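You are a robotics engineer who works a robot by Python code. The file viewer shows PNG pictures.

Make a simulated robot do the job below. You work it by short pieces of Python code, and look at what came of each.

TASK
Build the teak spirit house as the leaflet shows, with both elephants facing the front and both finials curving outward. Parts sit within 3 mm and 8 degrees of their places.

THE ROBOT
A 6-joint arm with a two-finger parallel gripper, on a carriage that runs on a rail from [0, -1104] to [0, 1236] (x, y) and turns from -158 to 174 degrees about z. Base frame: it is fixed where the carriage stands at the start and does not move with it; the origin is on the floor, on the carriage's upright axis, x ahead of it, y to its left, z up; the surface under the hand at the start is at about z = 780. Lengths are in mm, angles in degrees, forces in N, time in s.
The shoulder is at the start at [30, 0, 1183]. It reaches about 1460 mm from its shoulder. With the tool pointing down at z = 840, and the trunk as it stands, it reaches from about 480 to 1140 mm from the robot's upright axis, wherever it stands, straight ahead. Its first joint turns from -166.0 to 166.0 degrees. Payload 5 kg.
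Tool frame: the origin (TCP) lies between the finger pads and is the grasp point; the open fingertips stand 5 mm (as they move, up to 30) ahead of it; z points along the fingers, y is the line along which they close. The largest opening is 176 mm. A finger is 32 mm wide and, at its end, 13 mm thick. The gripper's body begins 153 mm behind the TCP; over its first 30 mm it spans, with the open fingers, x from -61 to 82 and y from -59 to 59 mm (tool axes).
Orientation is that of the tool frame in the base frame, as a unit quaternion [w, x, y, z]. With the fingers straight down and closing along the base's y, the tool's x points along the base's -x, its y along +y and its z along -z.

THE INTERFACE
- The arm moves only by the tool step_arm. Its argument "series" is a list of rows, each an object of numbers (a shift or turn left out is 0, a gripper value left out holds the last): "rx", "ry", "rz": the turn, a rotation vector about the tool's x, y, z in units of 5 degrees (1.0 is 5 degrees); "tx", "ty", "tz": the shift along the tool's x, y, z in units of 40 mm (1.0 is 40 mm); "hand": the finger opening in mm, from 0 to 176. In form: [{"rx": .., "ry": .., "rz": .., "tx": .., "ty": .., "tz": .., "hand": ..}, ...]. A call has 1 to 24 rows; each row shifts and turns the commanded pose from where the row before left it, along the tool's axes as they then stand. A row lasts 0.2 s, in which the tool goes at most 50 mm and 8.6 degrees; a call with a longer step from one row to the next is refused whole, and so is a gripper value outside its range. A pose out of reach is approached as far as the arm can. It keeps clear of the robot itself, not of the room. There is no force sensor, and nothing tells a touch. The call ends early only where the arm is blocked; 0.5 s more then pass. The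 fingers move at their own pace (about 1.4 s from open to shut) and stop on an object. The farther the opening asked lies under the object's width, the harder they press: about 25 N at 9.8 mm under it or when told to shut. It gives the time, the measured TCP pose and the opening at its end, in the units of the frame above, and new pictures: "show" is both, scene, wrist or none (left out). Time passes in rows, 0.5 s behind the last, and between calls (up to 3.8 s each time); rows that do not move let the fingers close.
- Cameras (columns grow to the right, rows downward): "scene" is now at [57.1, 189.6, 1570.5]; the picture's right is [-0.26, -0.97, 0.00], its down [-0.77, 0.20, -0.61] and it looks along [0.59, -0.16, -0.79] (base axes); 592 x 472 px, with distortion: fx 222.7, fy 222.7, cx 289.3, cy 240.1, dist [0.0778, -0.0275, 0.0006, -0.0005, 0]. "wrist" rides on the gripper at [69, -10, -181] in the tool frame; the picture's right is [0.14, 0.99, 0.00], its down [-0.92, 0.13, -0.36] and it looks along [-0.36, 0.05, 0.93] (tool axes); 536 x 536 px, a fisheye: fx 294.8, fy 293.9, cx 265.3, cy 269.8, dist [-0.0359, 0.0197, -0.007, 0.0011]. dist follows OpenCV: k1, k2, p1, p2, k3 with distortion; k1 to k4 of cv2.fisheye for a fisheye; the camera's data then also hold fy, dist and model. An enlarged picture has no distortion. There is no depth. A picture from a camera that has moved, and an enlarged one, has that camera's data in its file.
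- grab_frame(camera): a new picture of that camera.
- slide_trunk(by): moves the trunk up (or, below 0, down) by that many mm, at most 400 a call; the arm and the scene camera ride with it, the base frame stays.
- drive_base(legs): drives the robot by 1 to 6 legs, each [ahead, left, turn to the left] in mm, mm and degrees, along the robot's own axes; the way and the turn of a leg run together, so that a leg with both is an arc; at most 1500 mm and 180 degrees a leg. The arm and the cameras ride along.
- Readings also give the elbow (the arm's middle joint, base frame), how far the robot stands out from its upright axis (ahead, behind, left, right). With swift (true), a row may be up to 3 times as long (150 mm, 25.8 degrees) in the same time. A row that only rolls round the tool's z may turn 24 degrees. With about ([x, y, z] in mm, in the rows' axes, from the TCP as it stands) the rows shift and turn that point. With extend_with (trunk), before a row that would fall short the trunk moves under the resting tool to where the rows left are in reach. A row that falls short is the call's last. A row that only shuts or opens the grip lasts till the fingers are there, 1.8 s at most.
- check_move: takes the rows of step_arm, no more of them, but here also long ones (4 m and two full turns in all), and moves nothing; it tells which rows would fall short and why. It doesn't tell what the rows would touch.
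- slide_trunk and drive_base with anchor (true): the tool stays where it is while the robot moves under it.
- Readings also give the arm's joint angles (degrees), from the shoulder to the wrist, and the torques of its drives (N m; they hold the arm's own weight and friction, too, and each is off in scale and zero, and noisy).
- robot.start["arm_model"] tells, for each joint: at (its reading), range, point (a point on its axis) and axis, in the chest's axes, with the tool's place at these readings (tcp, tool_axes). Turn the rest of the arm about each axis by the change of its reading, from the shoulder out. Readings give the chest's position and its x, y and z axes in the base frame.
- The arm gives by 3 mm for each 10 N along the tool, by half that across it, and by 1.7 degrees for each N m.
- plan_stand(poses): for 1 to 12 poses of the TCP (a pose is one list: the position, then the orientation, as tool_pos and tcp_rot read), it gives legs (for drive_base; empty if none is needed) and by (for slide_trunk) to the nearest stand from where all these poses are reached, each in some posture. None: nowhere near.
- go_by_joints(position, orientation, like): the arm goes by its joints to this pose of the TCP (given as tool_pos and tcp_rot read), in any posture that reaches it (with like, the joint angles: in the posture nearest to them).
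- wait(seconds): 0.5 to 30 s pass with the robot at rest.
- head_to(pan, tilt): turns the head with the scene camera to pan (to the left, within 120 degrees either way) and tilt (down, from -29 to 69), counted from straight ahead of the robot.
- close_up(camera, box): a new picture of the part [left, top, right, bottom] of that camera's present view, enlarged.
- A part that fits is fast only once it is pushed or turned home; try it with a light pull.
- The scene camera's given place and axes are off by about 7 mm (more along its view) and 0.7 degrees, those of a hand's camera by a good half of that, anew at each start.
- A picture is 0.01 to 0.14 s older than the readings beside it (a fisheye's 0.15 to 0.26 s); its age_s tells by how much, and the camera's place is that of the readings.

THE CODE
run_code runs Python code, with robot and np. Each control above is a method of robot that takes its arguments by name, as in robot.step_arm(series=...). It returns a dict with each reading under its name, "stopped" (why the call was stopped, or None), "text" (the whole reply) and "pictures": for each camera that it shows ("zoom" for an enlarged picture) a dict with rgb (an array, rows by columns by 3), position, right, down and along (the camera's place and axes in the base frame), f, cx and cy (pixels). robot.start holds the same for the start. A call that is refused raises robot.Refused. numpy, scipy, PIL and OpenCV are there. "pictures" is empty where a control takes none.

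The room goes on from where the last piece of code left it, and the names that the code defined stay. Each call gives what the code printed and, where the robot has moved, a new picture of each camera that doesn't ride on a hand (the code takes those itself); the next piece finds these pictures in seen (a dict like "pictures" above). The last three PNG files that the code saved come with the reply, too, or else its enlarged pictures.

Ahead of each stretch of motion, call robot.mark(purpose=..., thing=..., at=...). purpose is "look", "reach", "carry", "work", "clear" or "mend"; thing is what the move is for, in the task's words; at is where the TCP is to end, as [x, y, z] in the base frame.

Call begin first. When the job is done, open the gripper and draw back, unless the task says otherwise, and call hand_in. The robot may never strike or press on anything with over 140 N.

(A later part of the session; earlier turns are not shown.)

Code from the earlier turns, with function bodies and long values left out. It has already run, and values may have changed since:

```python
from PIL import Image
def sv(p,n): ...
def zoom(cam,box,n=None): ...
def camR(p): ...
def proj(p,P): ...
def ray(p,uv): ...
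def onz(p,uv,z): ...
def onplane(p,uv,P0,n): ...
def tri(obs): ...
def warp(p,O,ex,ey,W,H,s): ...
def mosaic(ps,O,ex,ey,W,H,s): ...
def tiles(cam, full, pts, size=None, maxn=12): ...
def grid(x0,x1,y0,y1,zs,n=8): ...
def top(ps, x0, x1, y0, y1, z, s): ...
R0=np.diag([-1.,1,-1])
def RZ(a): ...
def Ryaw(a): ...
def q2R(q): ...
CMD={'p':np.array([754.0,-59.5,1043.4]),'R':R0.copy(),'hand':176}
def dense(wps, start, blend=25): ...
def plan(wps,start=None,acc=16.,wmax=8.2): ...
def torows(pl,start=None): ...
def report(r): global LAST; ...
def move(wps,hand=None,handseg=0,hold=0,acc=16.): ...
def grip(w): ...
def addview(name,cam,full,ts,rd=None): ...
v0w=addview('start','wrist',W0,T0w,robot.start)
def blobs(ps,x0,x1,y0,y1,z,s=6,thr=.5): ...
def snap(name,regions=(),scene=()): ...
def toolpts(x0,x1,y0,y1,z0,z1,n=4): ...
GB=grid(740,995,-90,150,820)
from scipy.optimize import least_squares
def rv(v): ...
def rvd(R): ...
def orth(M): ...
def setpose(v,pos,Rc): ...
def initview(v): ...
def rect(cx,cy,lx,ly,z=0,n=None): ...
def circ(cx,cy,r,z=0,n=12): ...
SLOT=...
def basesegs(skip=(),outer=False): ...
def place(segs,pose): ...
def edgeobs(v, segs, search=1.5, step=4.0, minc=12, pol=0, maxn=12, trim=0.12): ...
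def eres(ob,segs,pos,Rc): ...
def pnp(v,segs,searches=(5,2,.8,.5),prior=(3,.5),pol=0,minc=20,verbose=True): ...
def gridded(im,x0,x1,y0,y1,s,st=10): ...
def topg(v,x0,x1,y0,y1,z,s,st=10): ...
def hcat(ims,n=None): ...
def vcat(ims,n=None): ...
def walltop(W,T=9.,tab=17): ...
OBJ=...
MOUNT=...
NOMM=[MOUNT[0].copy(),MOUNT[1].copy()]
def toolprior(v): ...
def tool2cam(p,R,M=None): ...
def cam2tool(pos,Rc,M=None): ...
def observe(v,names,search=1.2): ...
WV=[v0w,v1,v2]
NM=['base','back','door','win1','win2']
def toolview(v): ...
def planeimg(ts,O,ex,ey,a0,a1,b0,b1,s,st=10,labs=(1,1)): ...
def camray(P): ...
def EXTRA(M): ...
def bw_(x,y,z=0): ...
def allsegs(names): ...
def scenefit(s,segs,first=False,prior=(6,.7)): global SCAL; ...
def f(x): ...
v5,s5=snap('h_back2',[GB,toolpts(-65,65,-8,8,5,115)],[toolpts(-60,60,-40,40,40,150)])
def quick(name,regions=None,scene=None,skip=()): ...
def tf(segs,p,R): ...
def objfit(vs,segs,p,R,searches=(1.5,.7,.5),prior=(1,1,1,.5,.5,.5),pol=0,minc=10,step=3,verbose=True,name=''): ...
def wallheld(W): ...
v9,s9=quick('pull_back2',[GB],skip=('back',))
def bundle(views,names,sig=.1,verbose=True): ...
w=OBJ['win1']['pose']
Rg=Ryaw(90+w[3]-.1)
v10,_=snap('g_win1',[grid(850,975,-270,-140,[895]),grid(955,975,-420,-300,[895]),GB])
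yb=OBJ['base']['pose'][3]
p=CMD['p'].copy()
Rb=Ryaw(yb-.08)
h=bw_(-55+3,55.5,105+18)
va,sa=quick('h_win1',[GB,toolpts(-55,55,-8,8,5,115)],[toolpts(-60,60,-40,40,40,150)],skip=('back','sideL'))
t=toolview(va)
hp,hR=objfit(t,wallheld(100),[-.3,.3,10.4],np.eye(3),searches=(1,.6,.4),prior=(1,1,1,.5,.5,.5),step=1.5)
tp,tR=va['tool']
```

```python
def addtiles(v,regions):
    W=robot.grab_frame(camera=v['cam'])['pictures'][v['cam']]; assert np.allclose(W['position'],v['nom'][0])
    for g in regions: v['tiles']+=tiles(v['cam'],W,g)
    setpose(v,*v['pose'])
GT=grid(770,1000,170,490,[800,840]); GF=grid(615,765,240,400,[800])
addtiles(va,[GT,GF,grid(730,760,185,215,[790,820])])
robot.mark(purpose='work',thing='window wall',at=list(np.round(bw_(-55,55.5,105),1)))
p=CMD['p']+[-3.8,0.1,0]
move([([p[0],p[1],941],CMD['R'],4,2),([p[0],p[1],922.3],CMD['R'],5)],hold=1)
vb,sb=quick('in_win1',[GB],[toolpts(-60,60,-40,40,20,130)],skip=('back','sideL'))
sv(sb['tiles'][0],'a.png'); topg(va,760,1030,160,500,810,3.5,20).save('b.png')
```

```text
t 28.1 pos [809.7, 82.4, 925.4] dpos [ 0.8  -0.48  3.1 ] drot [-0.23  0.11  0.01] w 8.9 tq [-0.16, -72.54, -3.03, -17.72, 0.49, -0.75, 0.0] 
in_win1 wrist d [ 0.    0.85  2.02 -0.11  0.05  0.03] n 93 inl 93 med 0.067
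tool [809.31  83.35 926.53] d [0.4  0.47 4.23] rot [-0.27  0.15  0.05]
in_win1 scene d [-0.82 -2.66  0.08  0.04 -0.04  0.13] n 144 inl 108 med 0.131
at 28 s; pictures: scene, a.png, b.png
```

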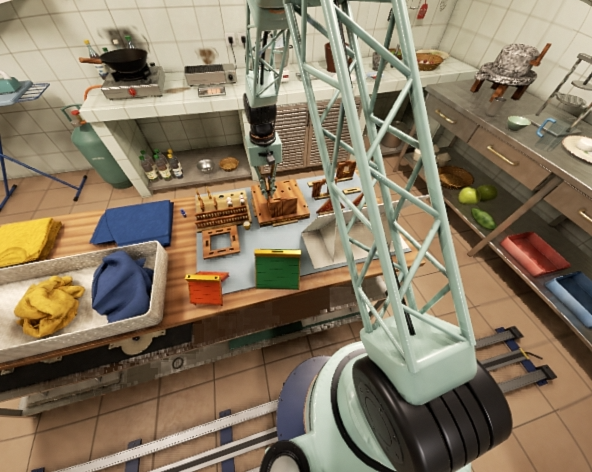

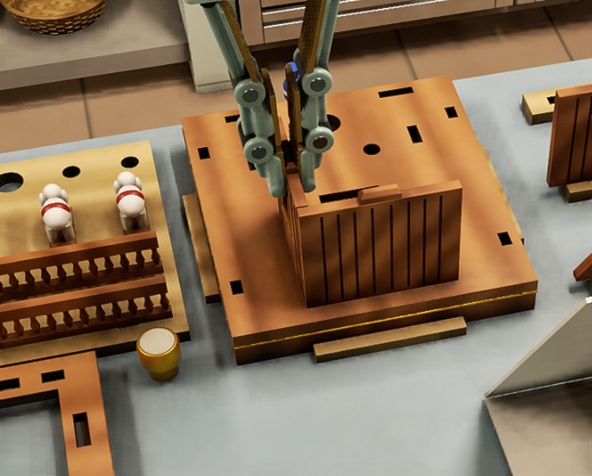

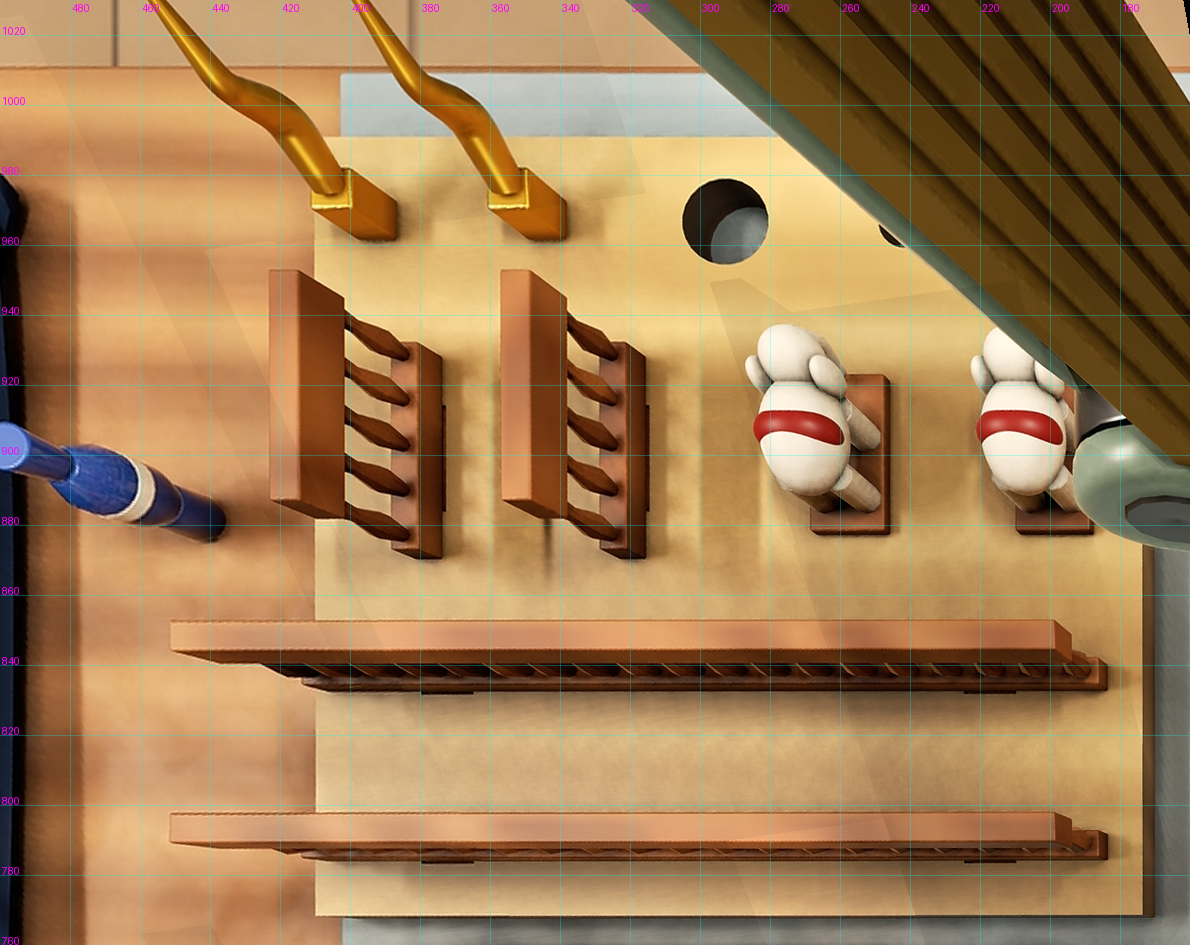

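```python
p=CMD['p'].copy()
robot.mark(purpose='clear',thing='window wall',at=[round(p[0],1),round(p[1],1),980])
grip(36)
w=OBJ['win2']['pose']; Rg=Ryaw(90+w[3]-.05); g=np.array([w[0]-.3,w[1]+.2,w[2]+9.4])
robot.mark(purpose='reach',thing='window wall',at=list(np.round(g,1)))
move([([p[0],p[1],980],CMD['R'],48,20),([g[0],g[1],980],Rg,48,40),(g,Rg,25)],hold=2)
vc,_=snap('g_win2',[grid(955,975,-420,-300,[895]),grid(850,870,-270,-140,[895])])
initview(vc); setpose(vc,*tool2cam(*toolprior(vc))); observe(vc,['win2','door'],1.2); WV.append(vc)
bundle(WV,NM,.2,False); observe(vc,['win2','door'],.6); bundle(WV,NM)
tp,tR=cam2tool(*vc['pose']); print('wall in tool',tR.T@(OBJ['win2']['pose'][:3]-tp))
planeimg(toolview(vc)['tiles'],[0,0,10],[1,0,0],[0,1,0],-70,70,-25,25,8,5).save('b.png')
```

```text
t 28.9 pos [810.3, 82.8, 923.3] dpos [ 1.4  -0.08  1.  ] drot [-0.23  0.11  0.01] w 35.9 tq [-0.48, -79.4, -3.94, -20.12, 0.31, -0.43, -0.09] 
t 33.0 pos [965.8, -362.8, 904.2] dpos [ 0.91 -0.32  1.09] drot [ 0.   -0.16 -0.07] w 35.9 tq [0.66, -97.22, -3.83, -28.14, 0.36, -0.49, -0.11] 
mount [  67.23  -10.73 -184.14] [-0.26  0.01 -0.06] sd [0.22 0.18 0.39 0.04 0.04 0.05]
base [864.78  27.25 820.95   0.01] sd [0.21 0.23 0.43 0.05]
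back [ 859.92 -362.79  893.55   -0.04] sd [0.3  0.29 0.56 0.08]
door [ 859.76 -202.82  893.95    0.04] sd [0.21 0.28 0.44 0.08]
win1 [ 964.74 -202.75  893.87   -0.  ] sd [0.21 0.32 0.46 0.08]
win2 [ 964.72 -362.85  893.85    0.04] sd [0.28 0.29 0.49 0.08]
start [-0.6  -0.43  0.03 -0.02 -0.01 -0.01] vs cmd [-0.35  0.27  0.3 ] [-0.03 -0.02  0.05]
p1 [ 0.4   0.51 -0.08 -0.07  0.08 -0.05] vs cmd [ 0.5   1.32 -0.3 ] [-0.08 -0.01  0.08]
p2 [ 0.77  0.43  0.37  0.02  0.01 -0.06] vs cmd [0.79 0.53 0.1 ] [ 0.11 -0.   -0.04]
p3 [-0.01  0.16  1.03  0.06  0.    0.04] vs cmd [0.17 0.12 1.36] [ 0.16 -0.02  0.16]
h_back [-0.12 -0.94  1.86 -0.17  0.16 -0.03] vs cmd [-0.89 -0.48  2.42] [-0.06  0.19  0.09]
h_back2 [-0.23  0.02  0.01 -0.01  0.   -0.03] vs cmd [-1.03  0.28  0.79] [0.13 0.03 0.09]
pull_back2 [ 0.67  0.53 -0.07  0.01  0.02  0.04] vs cmd [-0.31  0.12  0.51] [0.13 0.01 0.08]
g_win1 [-0.26 -0.16 -0.1  -0.01  0.02 -0.02] vs cmd [ 0.12 -0.56  0.64] [ 0.08  0.06 -0.03]
g_win2 [ 0.37  0.02 -0.04  0.   -0.    0.01] vs cmd [0.46 0.18 1.13] [ 0.05 -0.15  0.03]
wall in tool [ 0.56  0.66 10.39]
at 33 s; pictures: scene, b.png
```

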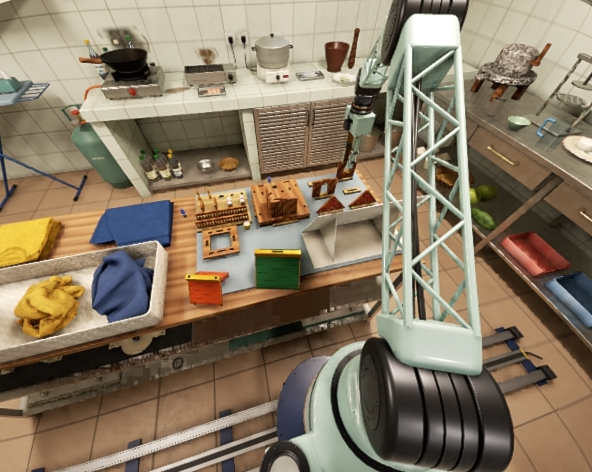

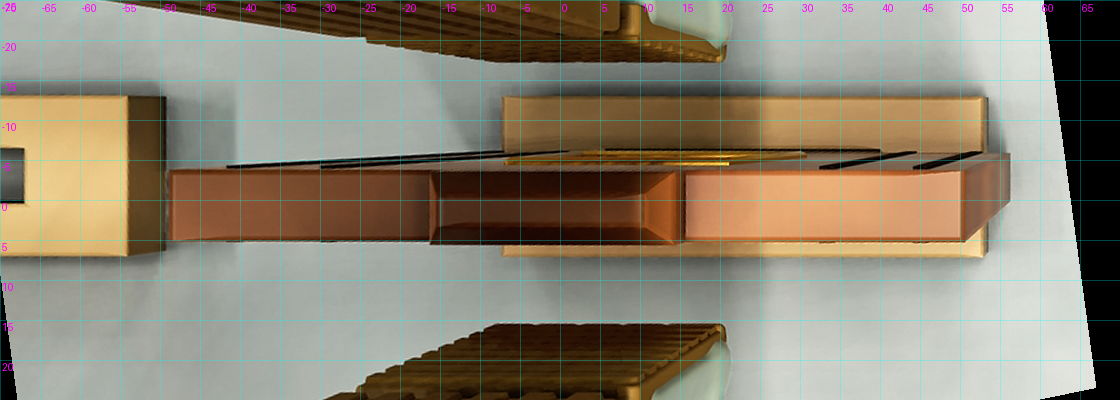

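```python
grip(0)
yb=OBJ['base']['pose'][3]
robot.mark(purpose='carry',thing='window wall',at=list(np.round(bw_(-55,-55.5,105),1)))
p=CMD['p'].copy(); Rb=Ryaw(yb-.06); h=bw_(-55+3,-55.5,105+18)
move([(p+[0,0,18],CMD['R'],10,0),(p+[0,0,62],CMD['R'],48,25),([935,-60,965],Ryaw(8),48,70),(h,Rb,25)],hold=2)
va2,sa=quick('h_win2',[GB,toolpts(-55,55,-8,8,5,115),grid(750,865,-35,90,[916])],[toolpts(-60,60,-40,40,40,150)],skip=('back','sideL','sideR'))
t=toolview(va2); sv(va2['full'],'a.png'); sv(sa['tiles'][0],'b.png')
vcat([planeimg(t['tiles'],[0,0,10.4],[1,0,0],[0,1,0],-70,70,-15,15,9,5),planeimg(t['tiles'],[0,0,105.4],[1,0,0],[0,1,0],-70,70,-15,15,9,5)],'c.png')
hp,hR=objfit(t,wallheld(100),[.5,.2,10.4],np.eye(3),searches=(1,.6,.4),prior=(1,1,1,.5,.5,.5),step=1.5)
tp,tR=va2['tool']; print('bottom',tp+tR@(hp+hR@[0,0,95]),'slot',bw_(-55,-55.5))
```

```text
t 34.0 pos [965.6, -361.1, 903.5] dpos [0.71 1.38 0.39] drot [ 0.   -0.16 -0.07] w 8.8 tq [-0.37, -98.22, -4.0, -29.03, 0.43, -0.43, -0.11] 
t 38.5 pos [814.3, -27.3, 942.9] dpos [ 1.52  0.96 -1.05] drot [-0.11  0.23 -0.18] w 8.8 tq [-0.11, -79.38, -4.48, -21.9, 0.45, -0.64, 0.0] 
h_win2 wrist d [-2.04 -0.29 -0.24 -0.04 -0.49  0.25] n 46 inl 46 med 0.042
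tool [813.32 -27.24 943.99] d [0.54 1.02 0.05] rot [-0.05 -0.34  0.2 ]
h_win2 scene d [-0.95 -2.04 -0.11  0.04 -0.06  0.09] n 145 inl 100 med 0.123
 p [-0.06  0.17 11.72] rot [ 0.02 -0.1  -0.04] n 43 inl 39 sd [0.05 0.02 0.13 0.04 0.05 0.03]
bottom [814.18 -27.2  837.28] slot [809.78 -28.26 820.95]
at 39 s; pictures: scene, a.png, b.png, c.png
```

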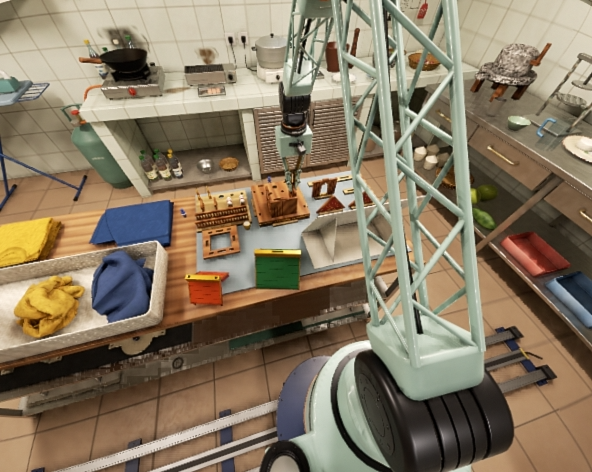

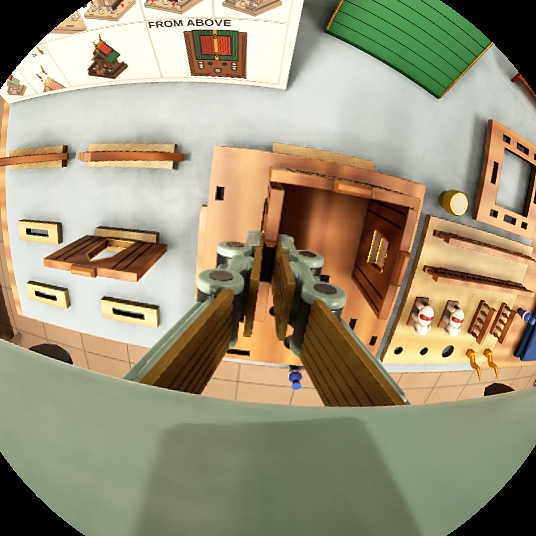

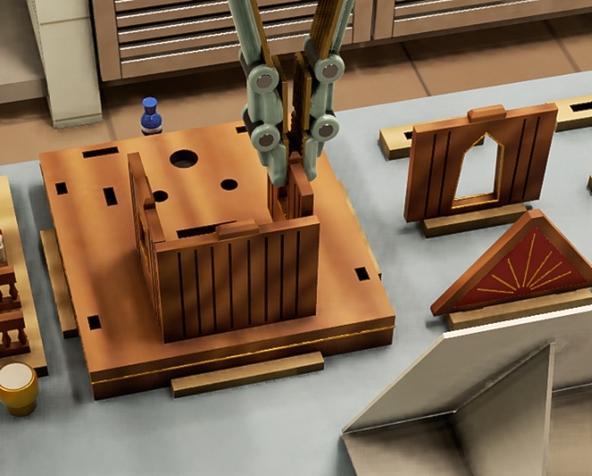

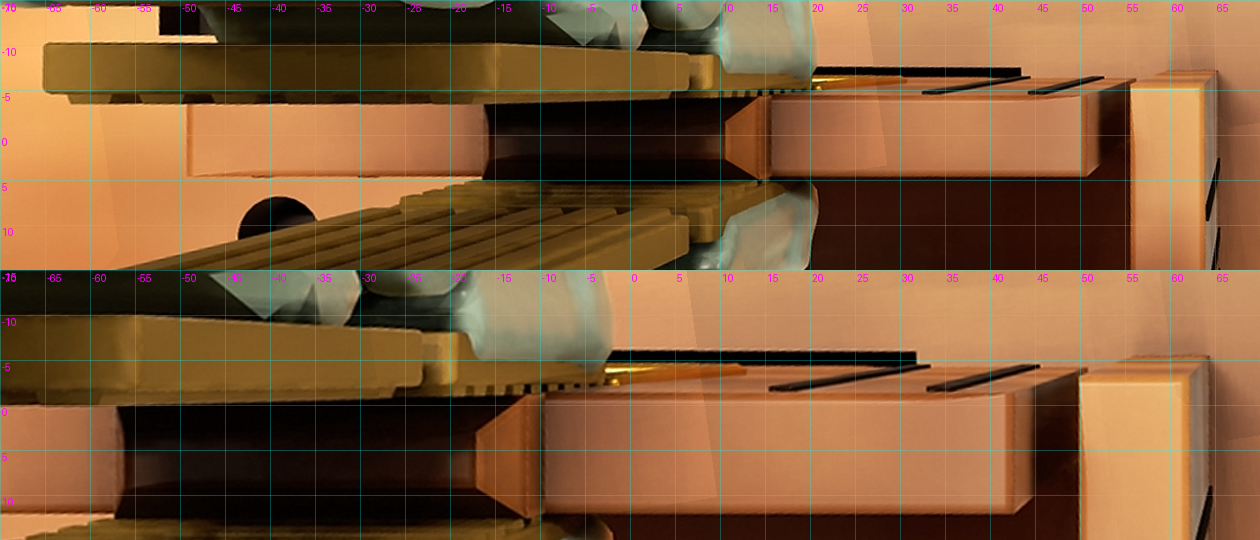

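```python
addtiles(va2,[GT,GF,grid(735,765,-430,-130,[800,880]),grid(990,1020,30,60,[790,840])])
robot.mark(purpose='work',thing='window wall',at=list(np.round(bw_(-55,-55.5,105),1)))
p=CMD['p']+[-3.7,-1.0,0]
move([([p[0],p[1],941],CMD['R'],4,2),([p[0],p[1],923],CMD['R'],5)],hold=1)
vb,sb=quick('in_win2',[GB],[toolpts(-60,60,-40,40,20,130)],skip=('back','sideL','sideR'))
sv(sb['tiles'][0],'a.png')
```

```text
t 39.8 pos [809.9, -30.5, 925.2] dpos [ 0.82 -1.24  2.2 ] drot [-0.11  0.23 -0.06] w 8.8 tq [-1.76, -72.93, -4.11, -16.67, 0.36, -0.7, -0.11] 
in_win2 wrist d [ 0.17  1.12  2.45  0.01 -0.07 -0.03] n 45 inl 42 med 0.071
tool [810.23 -28.55 927.54] d [1.15 0.71 4.54] rot [-0.01  0.04 -0.05]
in_win2 scene d [-0.95 -3.1   0.08  0.1  -0.05  0.12] n 135 inl 102 med 0.134
at 40 s; pictures: scene, a.png
```

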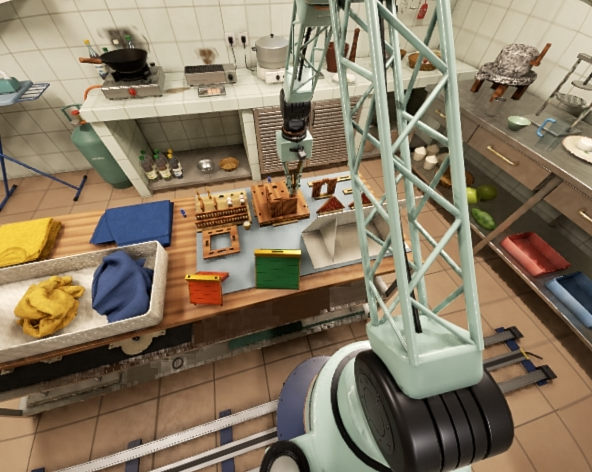

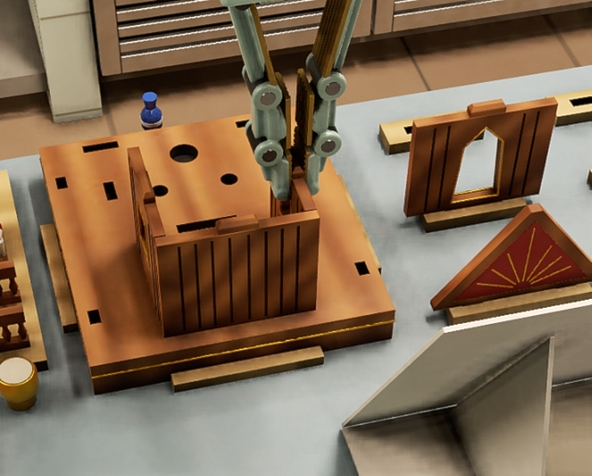

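```python
p=CMD['p'].copy()
robot.mark(purpose='clear',thing='window wall',at=[round(p[0],1),round(p[1],1),980])
grip(36)
w=OBJ['door']['pose']; Rg=Ryaw(90+w[3]-.03); g=np.array([w[0]-.4,w[1]+.2,w[2]+9.2])
robot.mark(purpose='reach',thing='door wall',at=list(np.round(g,1)))
move([([p[0],p[1],980],CMD['R'],48,20),([g[0],g[1],980],Rg,48,30),(g,Rg,25)],hold=2)
vd,_=snap('g_door',[grid(850,870,-270,-140,[895]),grid(740,760,-430,-130,[800,880])])
initview(vd); setpose(vd,*tool2cam(*toolprior(vd)))
t=toolview(vd); planeimg(t['tiles'],[0,0,10],[1,0,0],[0,1,0],-70,70,-25,25,8,5).save('b.png')
```

```text
t 40.6 pos [809.8, -28.6, 923.6] dpos [0.72 0.66 0.6 ] drot [-0.11  0.11 -0.06] w 36.3 tq [-0.24, -78.92, -3.85, -21.62, 0.46, -0.41, -0.1] 
t 44.8 pos [859.9, -204.4, 901.2] dpos [ 0.54 -1.78 -1.95] drot [ 0.    0.   -0.25] w 36.3 tq [-0.58, -85.03, -4.28, -22.9, 0.39, -0.53, -0.15]
at 45 s; pictures: scene, b.png
```

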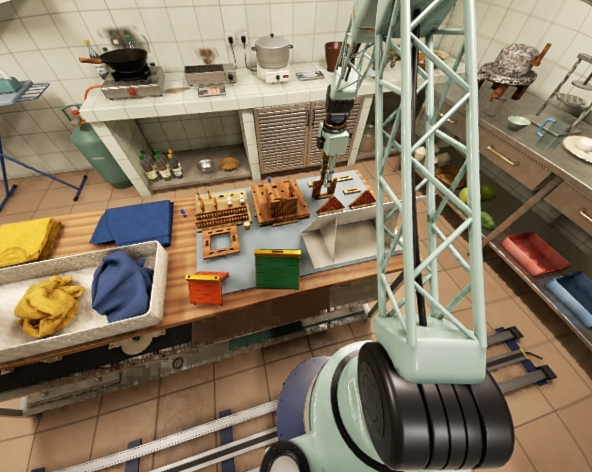

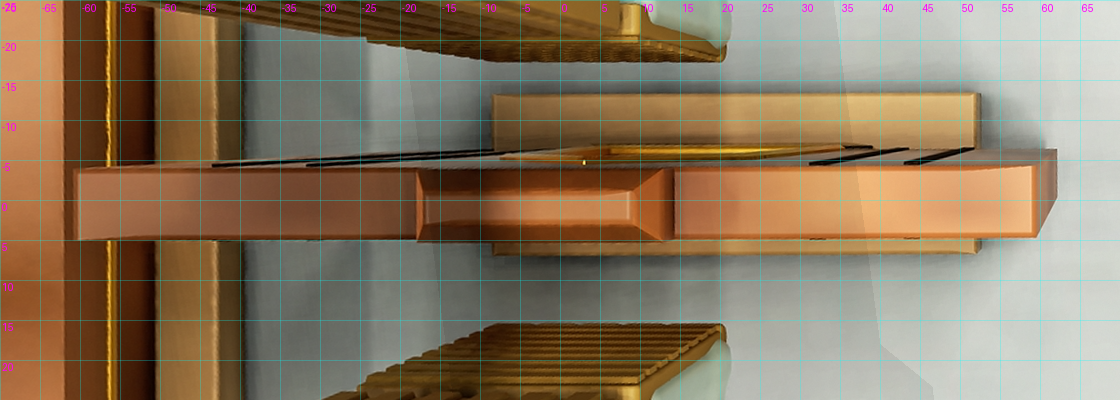

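```python
grip(0)
yb=OBJ['base']['pose'][3]
robot.mark(purpose='carry',thing='door wall',at=list(np.round(bw_(.5,0,104.5),1)))
p=CMD['p'].copy(); Rb=Ryaw(90+yb-.05); h=bw_(.5+3,-.6,104.5+18)
move([(p+[0,0,18],CMD['R'],10,0),(p+[3,0,55],CMD['R'],48,20),([886,-140,960],Rb,48,30),([884,15,958],Rb,40,25),(h,Rb,15)],hold=2)
ve,sa=quick('h_door',[GB,toolpts(-65,65,-8,8,5,115),grid(750,865,-35,90,[916])],[toolpts(-60,60,-40,40,40,150)],skip=('back','sideL','sideR','front'))
t=toolview(ve); sv(ve['full'],'a.png'); sv(sa['tiles'][0],'b.png')
vcat([planeimg(t['tiles'],[0,0,9.6],[1,0,0],[0,1,0],-70,70,-15,15,9,5),planeimg(t['tiles'],[0,0,104.6],[1,0,0],[0,1,0],-70,70,-15,15,9,5)],'c.png')
tp,tR=ve['tool']; print('bottom',tp+tR@[-.6,.1,104.6],'slot',bw_(.5,0))
```

```text
t 45.5 pos [859.9, -204.4, 901.2] dpos [ 0.54 -1.78 -1.95] drot [ 0.    0.   -0.25] w 9.4 tq [-0.7, -85.4, -3.34, -23.39, 0.36, -0.4, -0.08] 
t 48.4 pos [868.6, 27.7, 944.2] dpos [0.32 1.05 0.75] drot [ 0.   0.  -0.2] w 8.9 tq [0.4, -83.09, -3.71, -24.89, 0.53, -0.36, -0.06] 
h_door wrist d [ 0.07 -0.8  -0.57 -0.03 -0.12 -0.02] n 75 inl 75 med 0.053
tool [869.26  26.55 943.18] d [ 0.99 -0.1  -0.26] rot [-0.03 -0.16 -0.1 ]
h_door scene d [-0.85 -2.27  0.01  0.06 -0.05  0.09] n 99 inl 73 med 0.107
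bottom [869.46  27.09 838.58] slot [865.28  27.25 820.95]
at 48 s; pictures: scene, a.png, b.png, c.png
```

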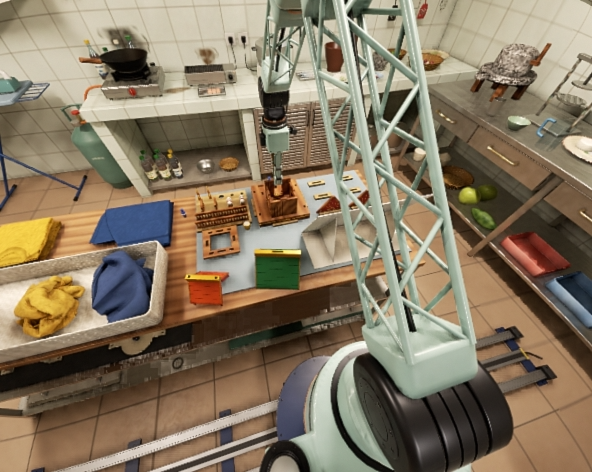

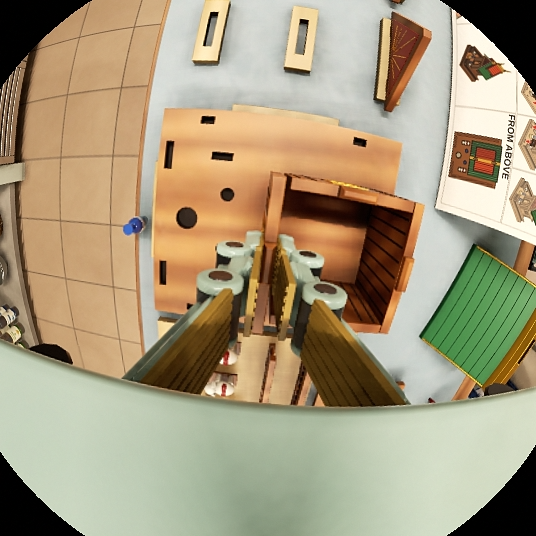

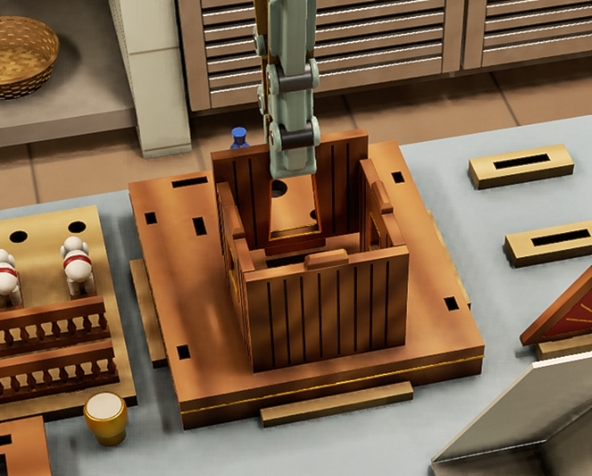

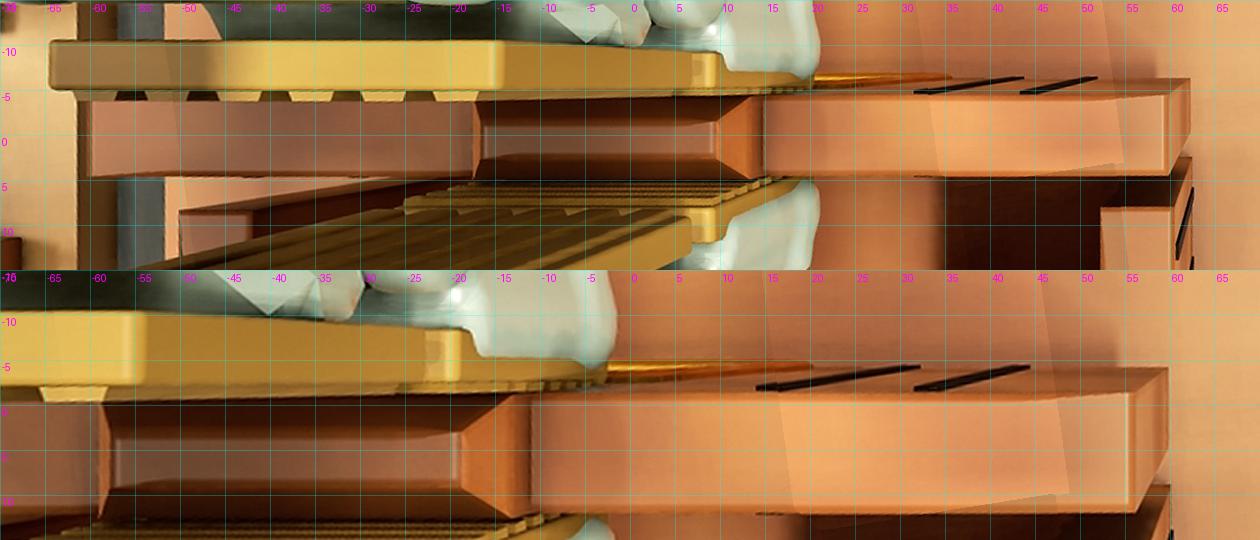

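```python
addtiles(ve,[grid(990,1020,30,60,[790,840]),grid(735,765,-280,-130,[800,880])])
robot.mark(purpose='work',thing='door wall',at=list(np.round(bw_(.5,0,104.6),1)))
p=CMD['p']+[-4.05,0.4,0]
move([([p[0],p[1],940.5],CMD['R'],4,2),([p[0],p[1],922.5],CMD['R'],5)],hold=2)
vf,sb=quick('in_door',[GB,grid(750,870,-35,90,[916])],[toolpts(-60,60,-40,40,20,130)],skip=('back','sideL','sideR','front'))
sv(sb['tiles'][0],'a.png'); topg(vf,740,885,-45,100,916,6,5).save('b.png')
```

```text
t 50.1 pos [865.8, 27.3, 925.2] dpos [1.57 0.25 2.7 ] drot [-0.   -0.32 -0.12] w 8.9 tq [-0.93, -79.33, -3.55, -21.86, 0.64, -0.31, -0.21] 
in_door wrist d [ 0.85  0.38  1.    0.07  0.05 -0.06] n 81 inl 81 med 0.056
tool [864.88  27.43 925.28] d [0.66 0.38 2.78] rot [ 0.07 -0.14 -0.11]
in_door scene d [-0.45 -2.8   0.27  0.09 -0.03  0.09] n 105 inl 68 med 0.125
at 50 s; pictures: scene, a.png, b.png
```

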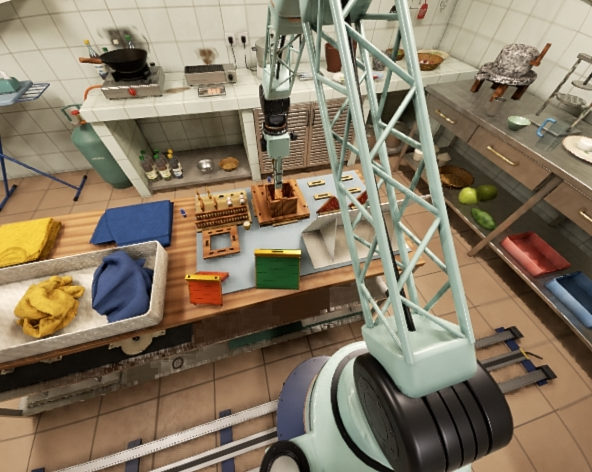

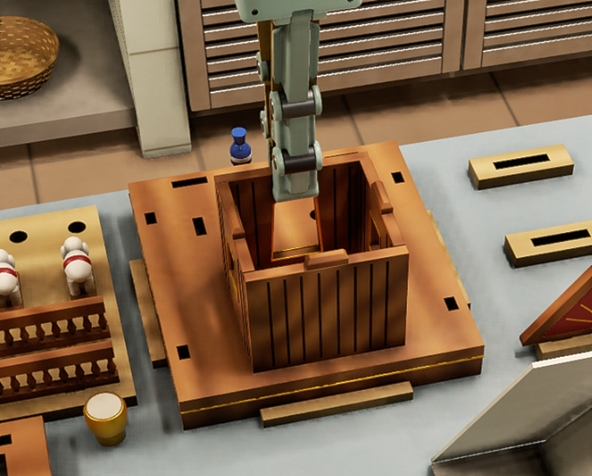

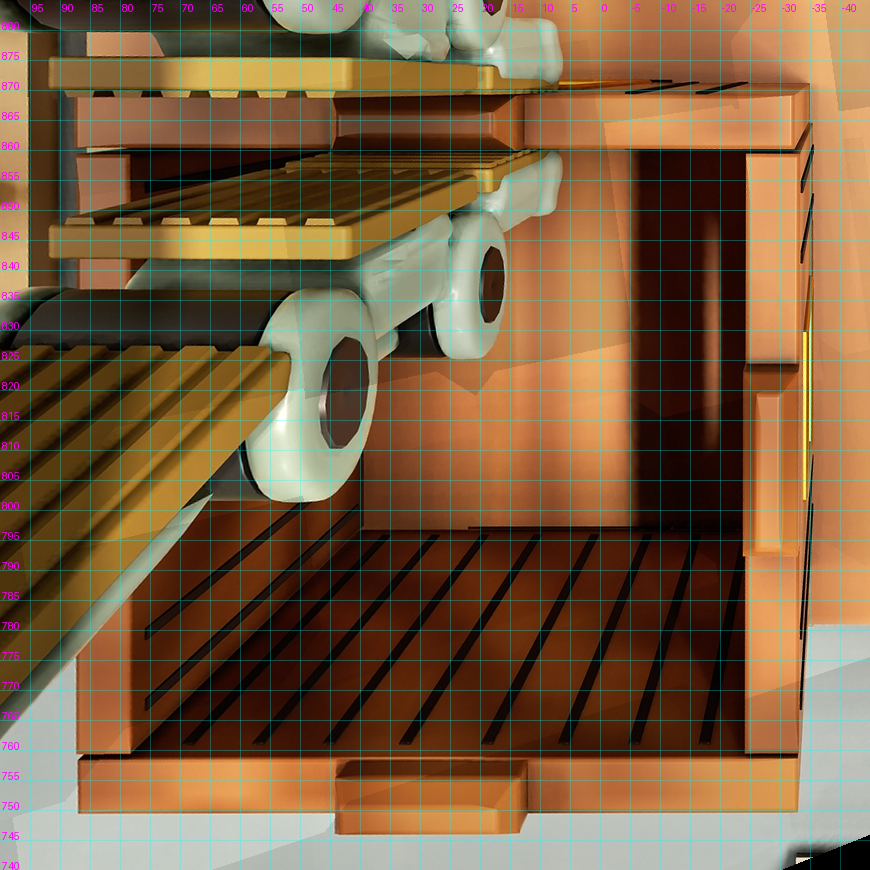

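```python
hcat([topg(v,600,790,225,420,806,3.2,10) for v in (va,va2)],'a.png'); topg(v0w,600,790,225,420,806,3.2,10).save('b.png')
for v in (va,va2,v0w): print(blobs(v['tiles'],615,770,240,410,806,thr=.55))
```

```text
[[739.75 324.6   10.33  31.62 326.72]
 [739.79 284.11   9.93  17.1  169.64]
 [739.75 365.15  10.    17.09 170.92]
 [683.78 268.43  31.52  10.37 326.56]
 [683.56 380.79  31.69  10.26 324.94]
 [627.58 324.52  10.33  31.69 327.42]
 [627.65 284.02   9.87  17.13 169.25]
 [627.54 364.96  10.04  16.98 170.47]]
[[765.37 314.43  11.05 140.08 876.64]
 [740.26 325.8   10.35  31.49 325.81]
 [740.26 366.19   9.97  16.9  168.67]
 [740.25 285.4    9.98  16.99 169.89]
 [684.17 381.94  31.64  10.36 327.61]
 [684.19 269.99  31.98   9.94 315.42]
 [628.08 325.98  10.34  31.55 326.25]
 [628.08 366.4    9.99  16.98 169.75]
 [628.08 285.55   9.99  17.07 170.53]
 [618.57 407.28   8.53   6.86  43.97]]
[[740.57 324.93  10.37  31.32 324.64]
 [740.6  284.72   9.97  17.06 170.08]
 [740.49 365.11   9.92  16.95 168.39]
 [684.84 269.15  31.65  10.14 320.25]
 [684.56 380.51  31.55  10.44 330.31]
 [628.74 324.57  10.45  31.68 330.22]
 [628.76 364.97  10.07  17.07 172.03]
 [628.78 284.3   10.19  16.97 172.72]]
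at 50 s; pictures: a.png, b.png
```

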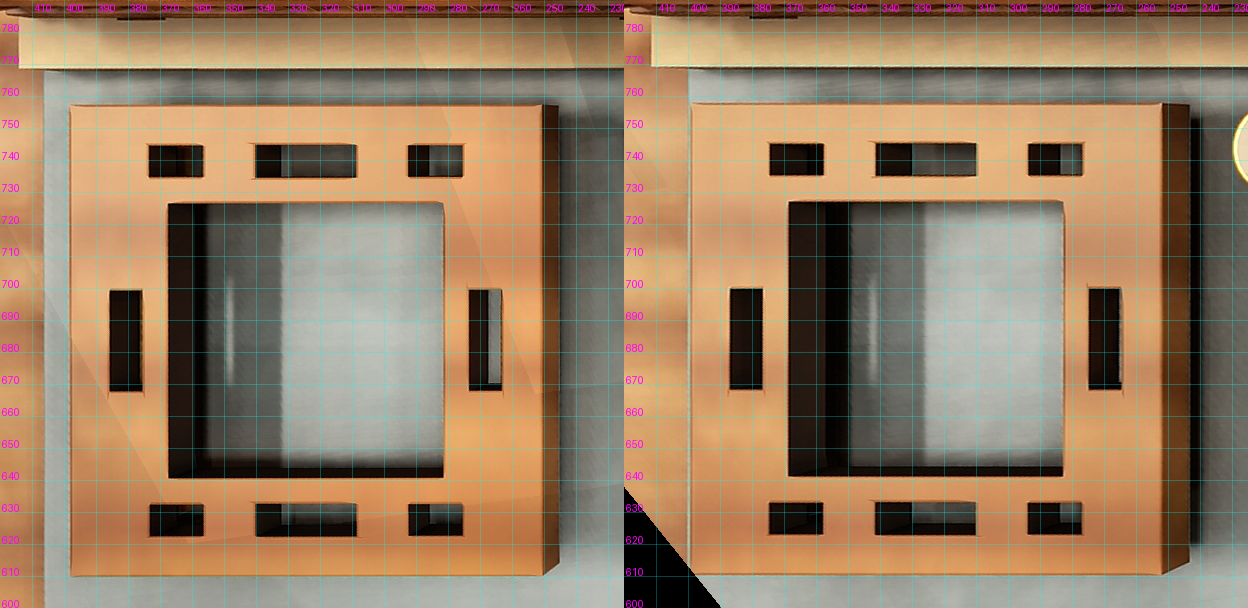

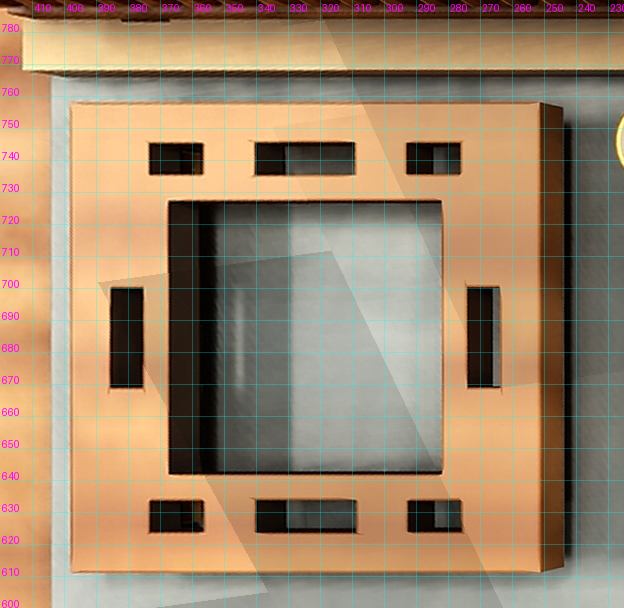

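```python
def framesegs(outer=True):
    s=[]
    for a in (55.5,-55.5):
        s+=rect(a,0,10.2,31.2)+rect(0,a,31.2,10.2)+rect(a,40,9.8,16.8)+rect(a,-40,9.8,16.8)
    return np.array(s,float)
fp,fR=objfit([va,va2],framesegs(),[684.3,322.2,809.3],np.eye(3),searches=(2,1,.6),prior=(3,3,3,.05,.05,1),pol=1,name='frame')
p=CMD['p'].copy()
robot.mark(purpose='clear',thing='door wall',at=[round(p[0],1),round(p[1],1),980])
grip(36)
g=np.array([fp[0]-.3,fp[1],fp[2]+1.5]); Rg=Ryaw(rvd(fR)[2])
robot.mark(purpose='reach',thing='ceiling frame',at=list(np.round(g,1)))
move([([p[0],p[1],980],CMD['R'],48,20),([770,190,975],Ryaw(40),48,60),([g[0],g[1],890],Rg,48,40),(g,Rg,22)],hand=170,handseg=1,hold=2)
vg,sg=snap('g_frame',[grid(610,760,245,400,[809]),grid(770,860,170,420,[800,840]),toolpts(-20,20,-100,100,-20,20)],[toolpts(-80,80,-110,110,-40,30)])
initview(vg); setpose(vg,*tool2cam(*toolprior(vg)))
t=toolview(vg); hp,hR=objfit(t,framesegs(),CMD['R'].T@(fp-CMD['p']),R0.T@np.eye(3),searches=(2,1,.6),prior=(3,3,3,.2,.2,1),pol=1,name='frame in tool')
sv(vg['full'],'a.png'); sv(sg['tiles'][0],'b.png')
```

```text
frame p [684.44 321.82 809.56] rot [0.02 0.08 0.08] n 240 inl 163 sd [0.02 0.07 0.07 0.03 0.03 0.03]
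t 50.9 pos [864.4, 27.3, 923.7] dpos [0.17 0.25 1.2 ] drot [ 0.08 -0.08 -0.12] w 36.3 tq [-0.93, -84.05, -3.55, -23.19, 0.39, -0.51, -0.12] 
t 55.3 pos [685.1, 321.7, 812.6] dpos [ 0.96 -0.12  1.54] drot [0.11 0.11 0.15] w 169.9 tq [-0.3, -79.65, -3.38, -14.53, 0.44, -0.49, -0.14] 
frame in tool p [0.33 0.27 2.44] rot [-0.04 -0.22  0.18] n 118 inl 117 sd [0.02 0.02 0.06 0.06 0.06 0.02]
at 55 s; pictures: scene, a.png, b.png
```

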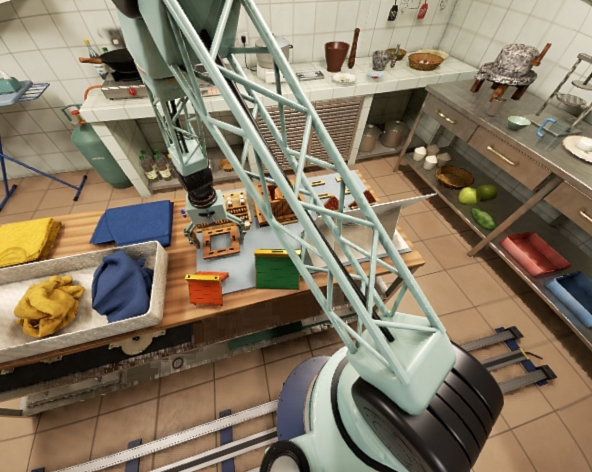

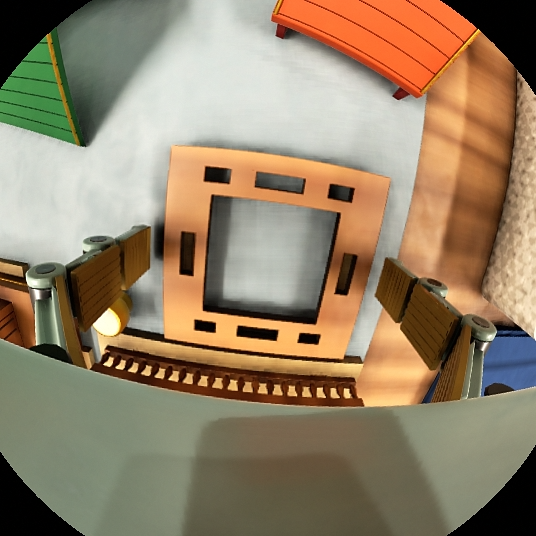

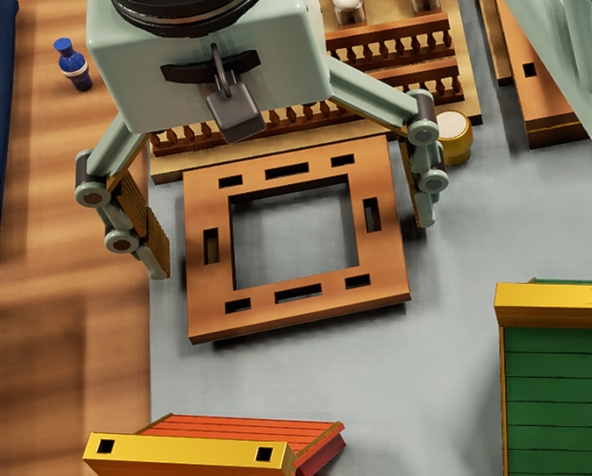

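```python
addtiles(vg,[grid(500,620,300,440,[790,850]),grid(720,770,180,220,[790,820])])
move([(CMD['p']+[0,0,-2.5],CMD['R'],5)],hand=160)
grip(135)
yb=OBJ['base']['pose'][3]
robot.mark(purpose='carry',thing='ceiling frame',at=list(np.round(bw_(-55,0,105),1)))
p=CMD['p'].copy(); Rb=Ryaw(yb-.1); h=bw_(-55-.3,0,105+18)
move([(p+[0,0,15],CMD['R'],10,0),(p+[0,0,150],CMD['R'],48,60),([h[0],h[1]+40,965],Rb,48,30),(h,Rb,15)],hold=2)
vh,sh=quick('h_frame',[GB,toolpts(-75,75,-75,75,0,10)],[toolpts(-80,80,-80,80,0,60)],skip=('back','sideL','sideR','front'))
t=toolview(vh); hp,hR=objfit(t,framesegs(),[.3,0,0],R0.T@np.eye(3),searches=(2,1,.6),prior=(3,3,3,1,1,1),pol=1,name='frame in tool')
tp,tR=vh['tool']; print('frame top',tp+tR@hp,rvd(tR@hR),'target',bw_(-55,0,105))
sv(vh['full'],'a.png'); sv(sh['tiles'][0],'b.png'); topg(vh,730,890,-55,110,916,6,5).save('c.png')
```

```text
t 56.0 pos [684.7, 321.1, 809.1] dpos [ 0.56 -0.72  0.54] drot [0.11 0.11 0.15] w 159.7 tq [-0.85, -80.03, -3.26, -13.9, 0.26, -0.44, -0.12] 
t 56.8 pos [684.6, 321.0, 809.3] dpos [ 0.46 -0.82  0.74] drot [0.11 0.11 0.15] w 145.7 tq [-0.74, -78.12, -3.88, -14.24, 0.55, -0.79, -0.15] 
t 60.6 pos [810.1, 28.9, 944.5] dpos [0.62 1.66 0.55] drot [-0.11  0.   -0.14] w 145.7 tq [-0.82, -79.75, -3.82, -22.73, 0.36, -0.53, -0.08] 
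h_frame wrist d [ 0.9   1.97 -0.69 -0.11  0.12 -0.3 ] n 27 inl 27 med 0.054
tool [810.73  29.02 943.74] d [ 1.25  1.78 -0.2 ] rot [-0.15  0.14 -0.37]
h_frame scene d [-0.18 -1.11 -1.04  0.01 -0.08  0.05] n 87 inl 45 med 0.169
frame in tool p [0.14 0.05 0.58] rot [-0.02 -0.09  0.17] n 119 inl 102 sd [0.02 0.02 0.06 0.08 0.06 0.02]
frame top [810.59  29.07 943.17] [-0.13  0.05 -0.64] target [809.78  27.24 925.95]
at 61 s; pictures: scene, a.png, b.png, c.png
```

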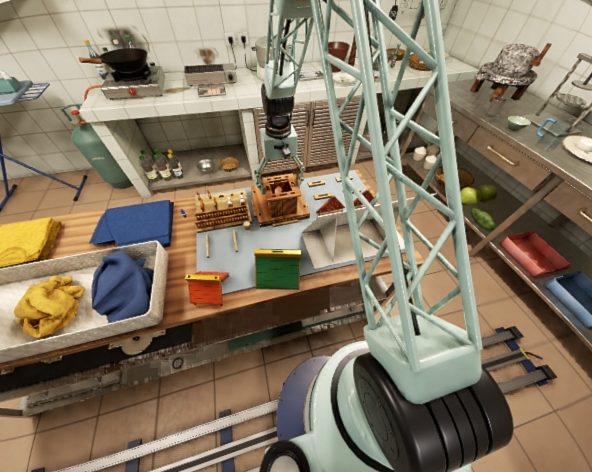

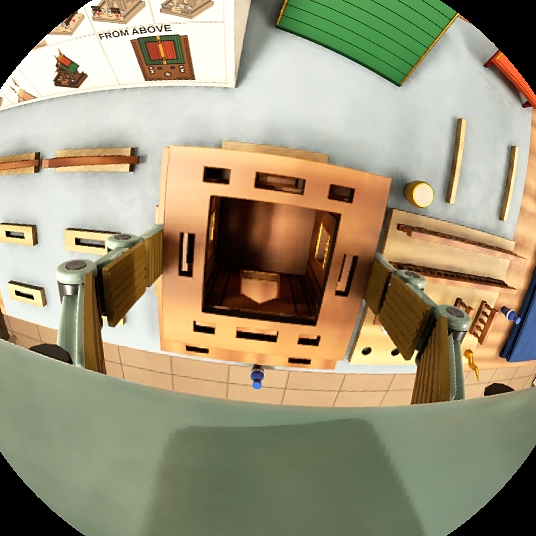

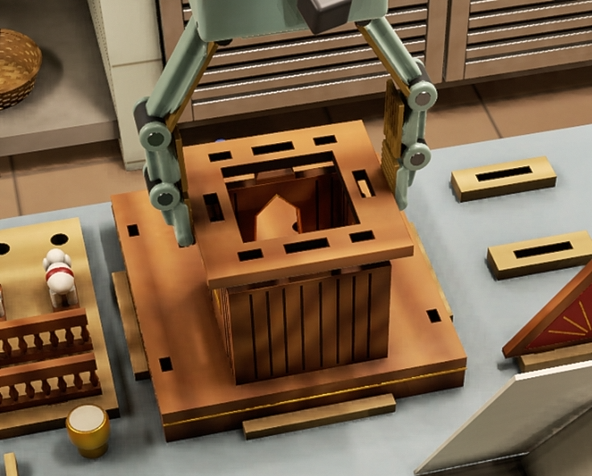

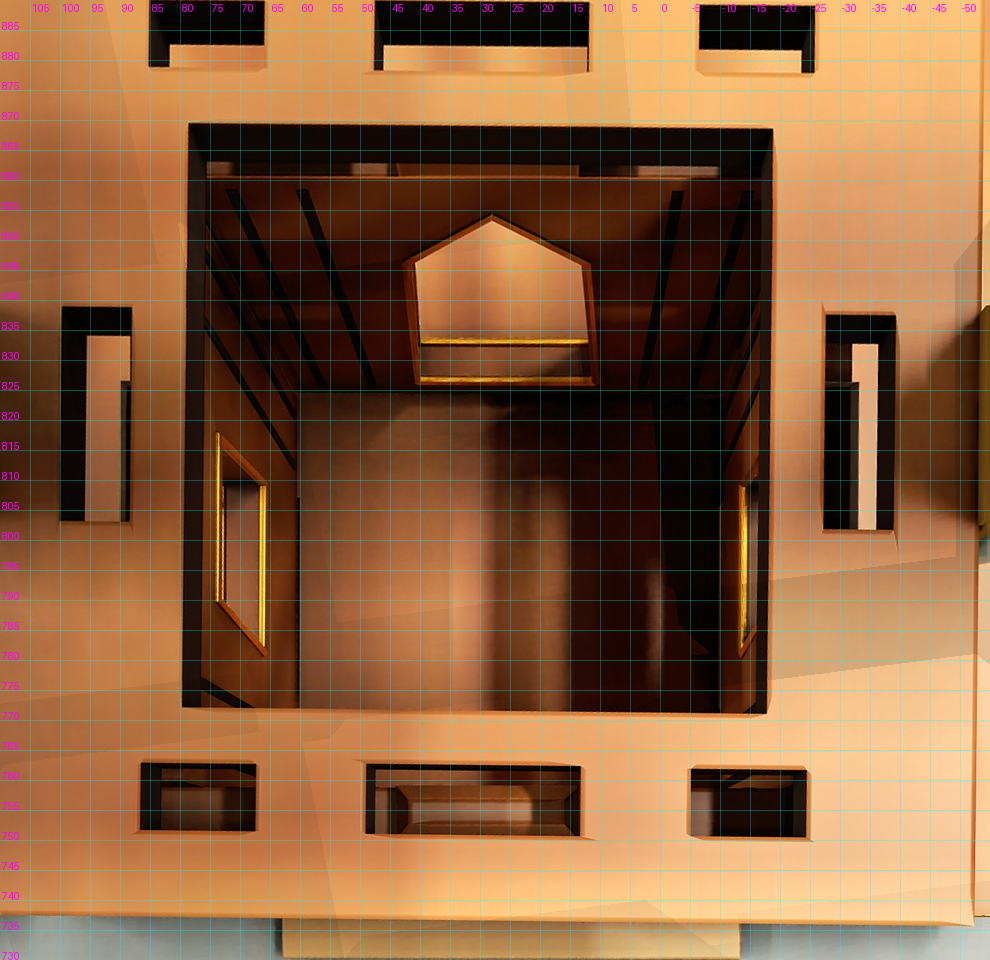

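```python
ws=[([-4,-35,95],[-4,-17,95]),([-4,17,95],[-4,45,95]),([-106,38,95],[-106,50,95]),([-106,-44,95],[-106,-33,95]),([130,-120,0],[130,120,0]),([112,120,0],[130,120,0]),([112,-120,0],[130,-120,0])]
ws+=rect(-110.5,0,3,24,104)[1::2]+[rect(-110.5,0,3,24,104)[2]]
ws+=[([-4,15,95],[-4,15,99]),([-4,-15,95],[-4,-15,99]),([-60,-60,95],[-40,-60,95]),([-60,60,95],[-42,60,95])]
segs=np.concatenate([place(np.array(ws,float),OBJ['base']['pose']),place(np.array(rect(*SLOT['fL'])+rect(*SLOT['fR'])),OBJ['base']['pose'])])
setpose(vh,*tool2cam(*toolprior(vh))); ob=pnp(vh,segs,(2,1,.6,.5),prior=(1,.15),minc=8)
tp,tR=cam2tool(*vh['pose']); print('tool d',tp-CMD['p'],rvd(tR@CMD['R'].T)); print('frame top',tp+tR@hp,rvd(tR@hR),'target',bw_(-55,0,105))
r=eres(ob,segs,*vh['pose']); print([(int(i),r[ob['si']==i].round(1).tolist()) for i in np.unique(ob['si'])])
vcat([topg(vh,745,770,-40,95,925,8,5),topg(vh,850,870,-40,95,916,8,5),topg(vh,795,840,-40,95,916,8,5)],'a.png')
```

```text
h_frame wrist d [ 0.98 -0.51 -0.54  0.16  0.14 -0.08] n 70 inl 61 med 0.059
tool d [ 1.22  0.41 -0.03] [ 0.11  0.16 -0.15]
frame top [810.55  27.7  943.34] [ 0.13  0.07 -0.42] target [809.78  27.24 925.95]
[(0, [-0.5, -0.5, -0.1]), (1, [-0.4, -0.0, 0.0, 0.0, 0.0]), (2, [-0.0, -0.1]), (3, [0.0]), (4, [0.0, -0.0, -0.0, -0.0, -0.0, 0.1, 0.0, 0.0, 0.1, -0.0, -0.0, -0.0]), (5, [0.3, 0.2, 0.2]), (6, [-0.0, -0.0, -0.1]), (7, [-0.0, -0.0, -0.1, -0.1]), (8, [-0.1, -0.1, -0.1, -0.1]), (9, [0.4]), (10, [-0.4]), (11, [-0.3]), (12, [0.1, 0.1, 0.1]), (13, [-0.1, -0.0, -0.0]), (14, [0.1]), (15, [0.1, 0.1, 0.1, 0.0, 0.0]), (16, [0.0]), (17, [0.1, 0.1, 0.1, 0.1, 0.0]), (18, [0.1]), (19, [0.1, 0.1, 0.1, 0.1, 0.1]), (20, [0.1]), (21, [0.0, 0.0, 0.0, 0.0, 0.0])]
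at 61 s; pictures: a.png
```

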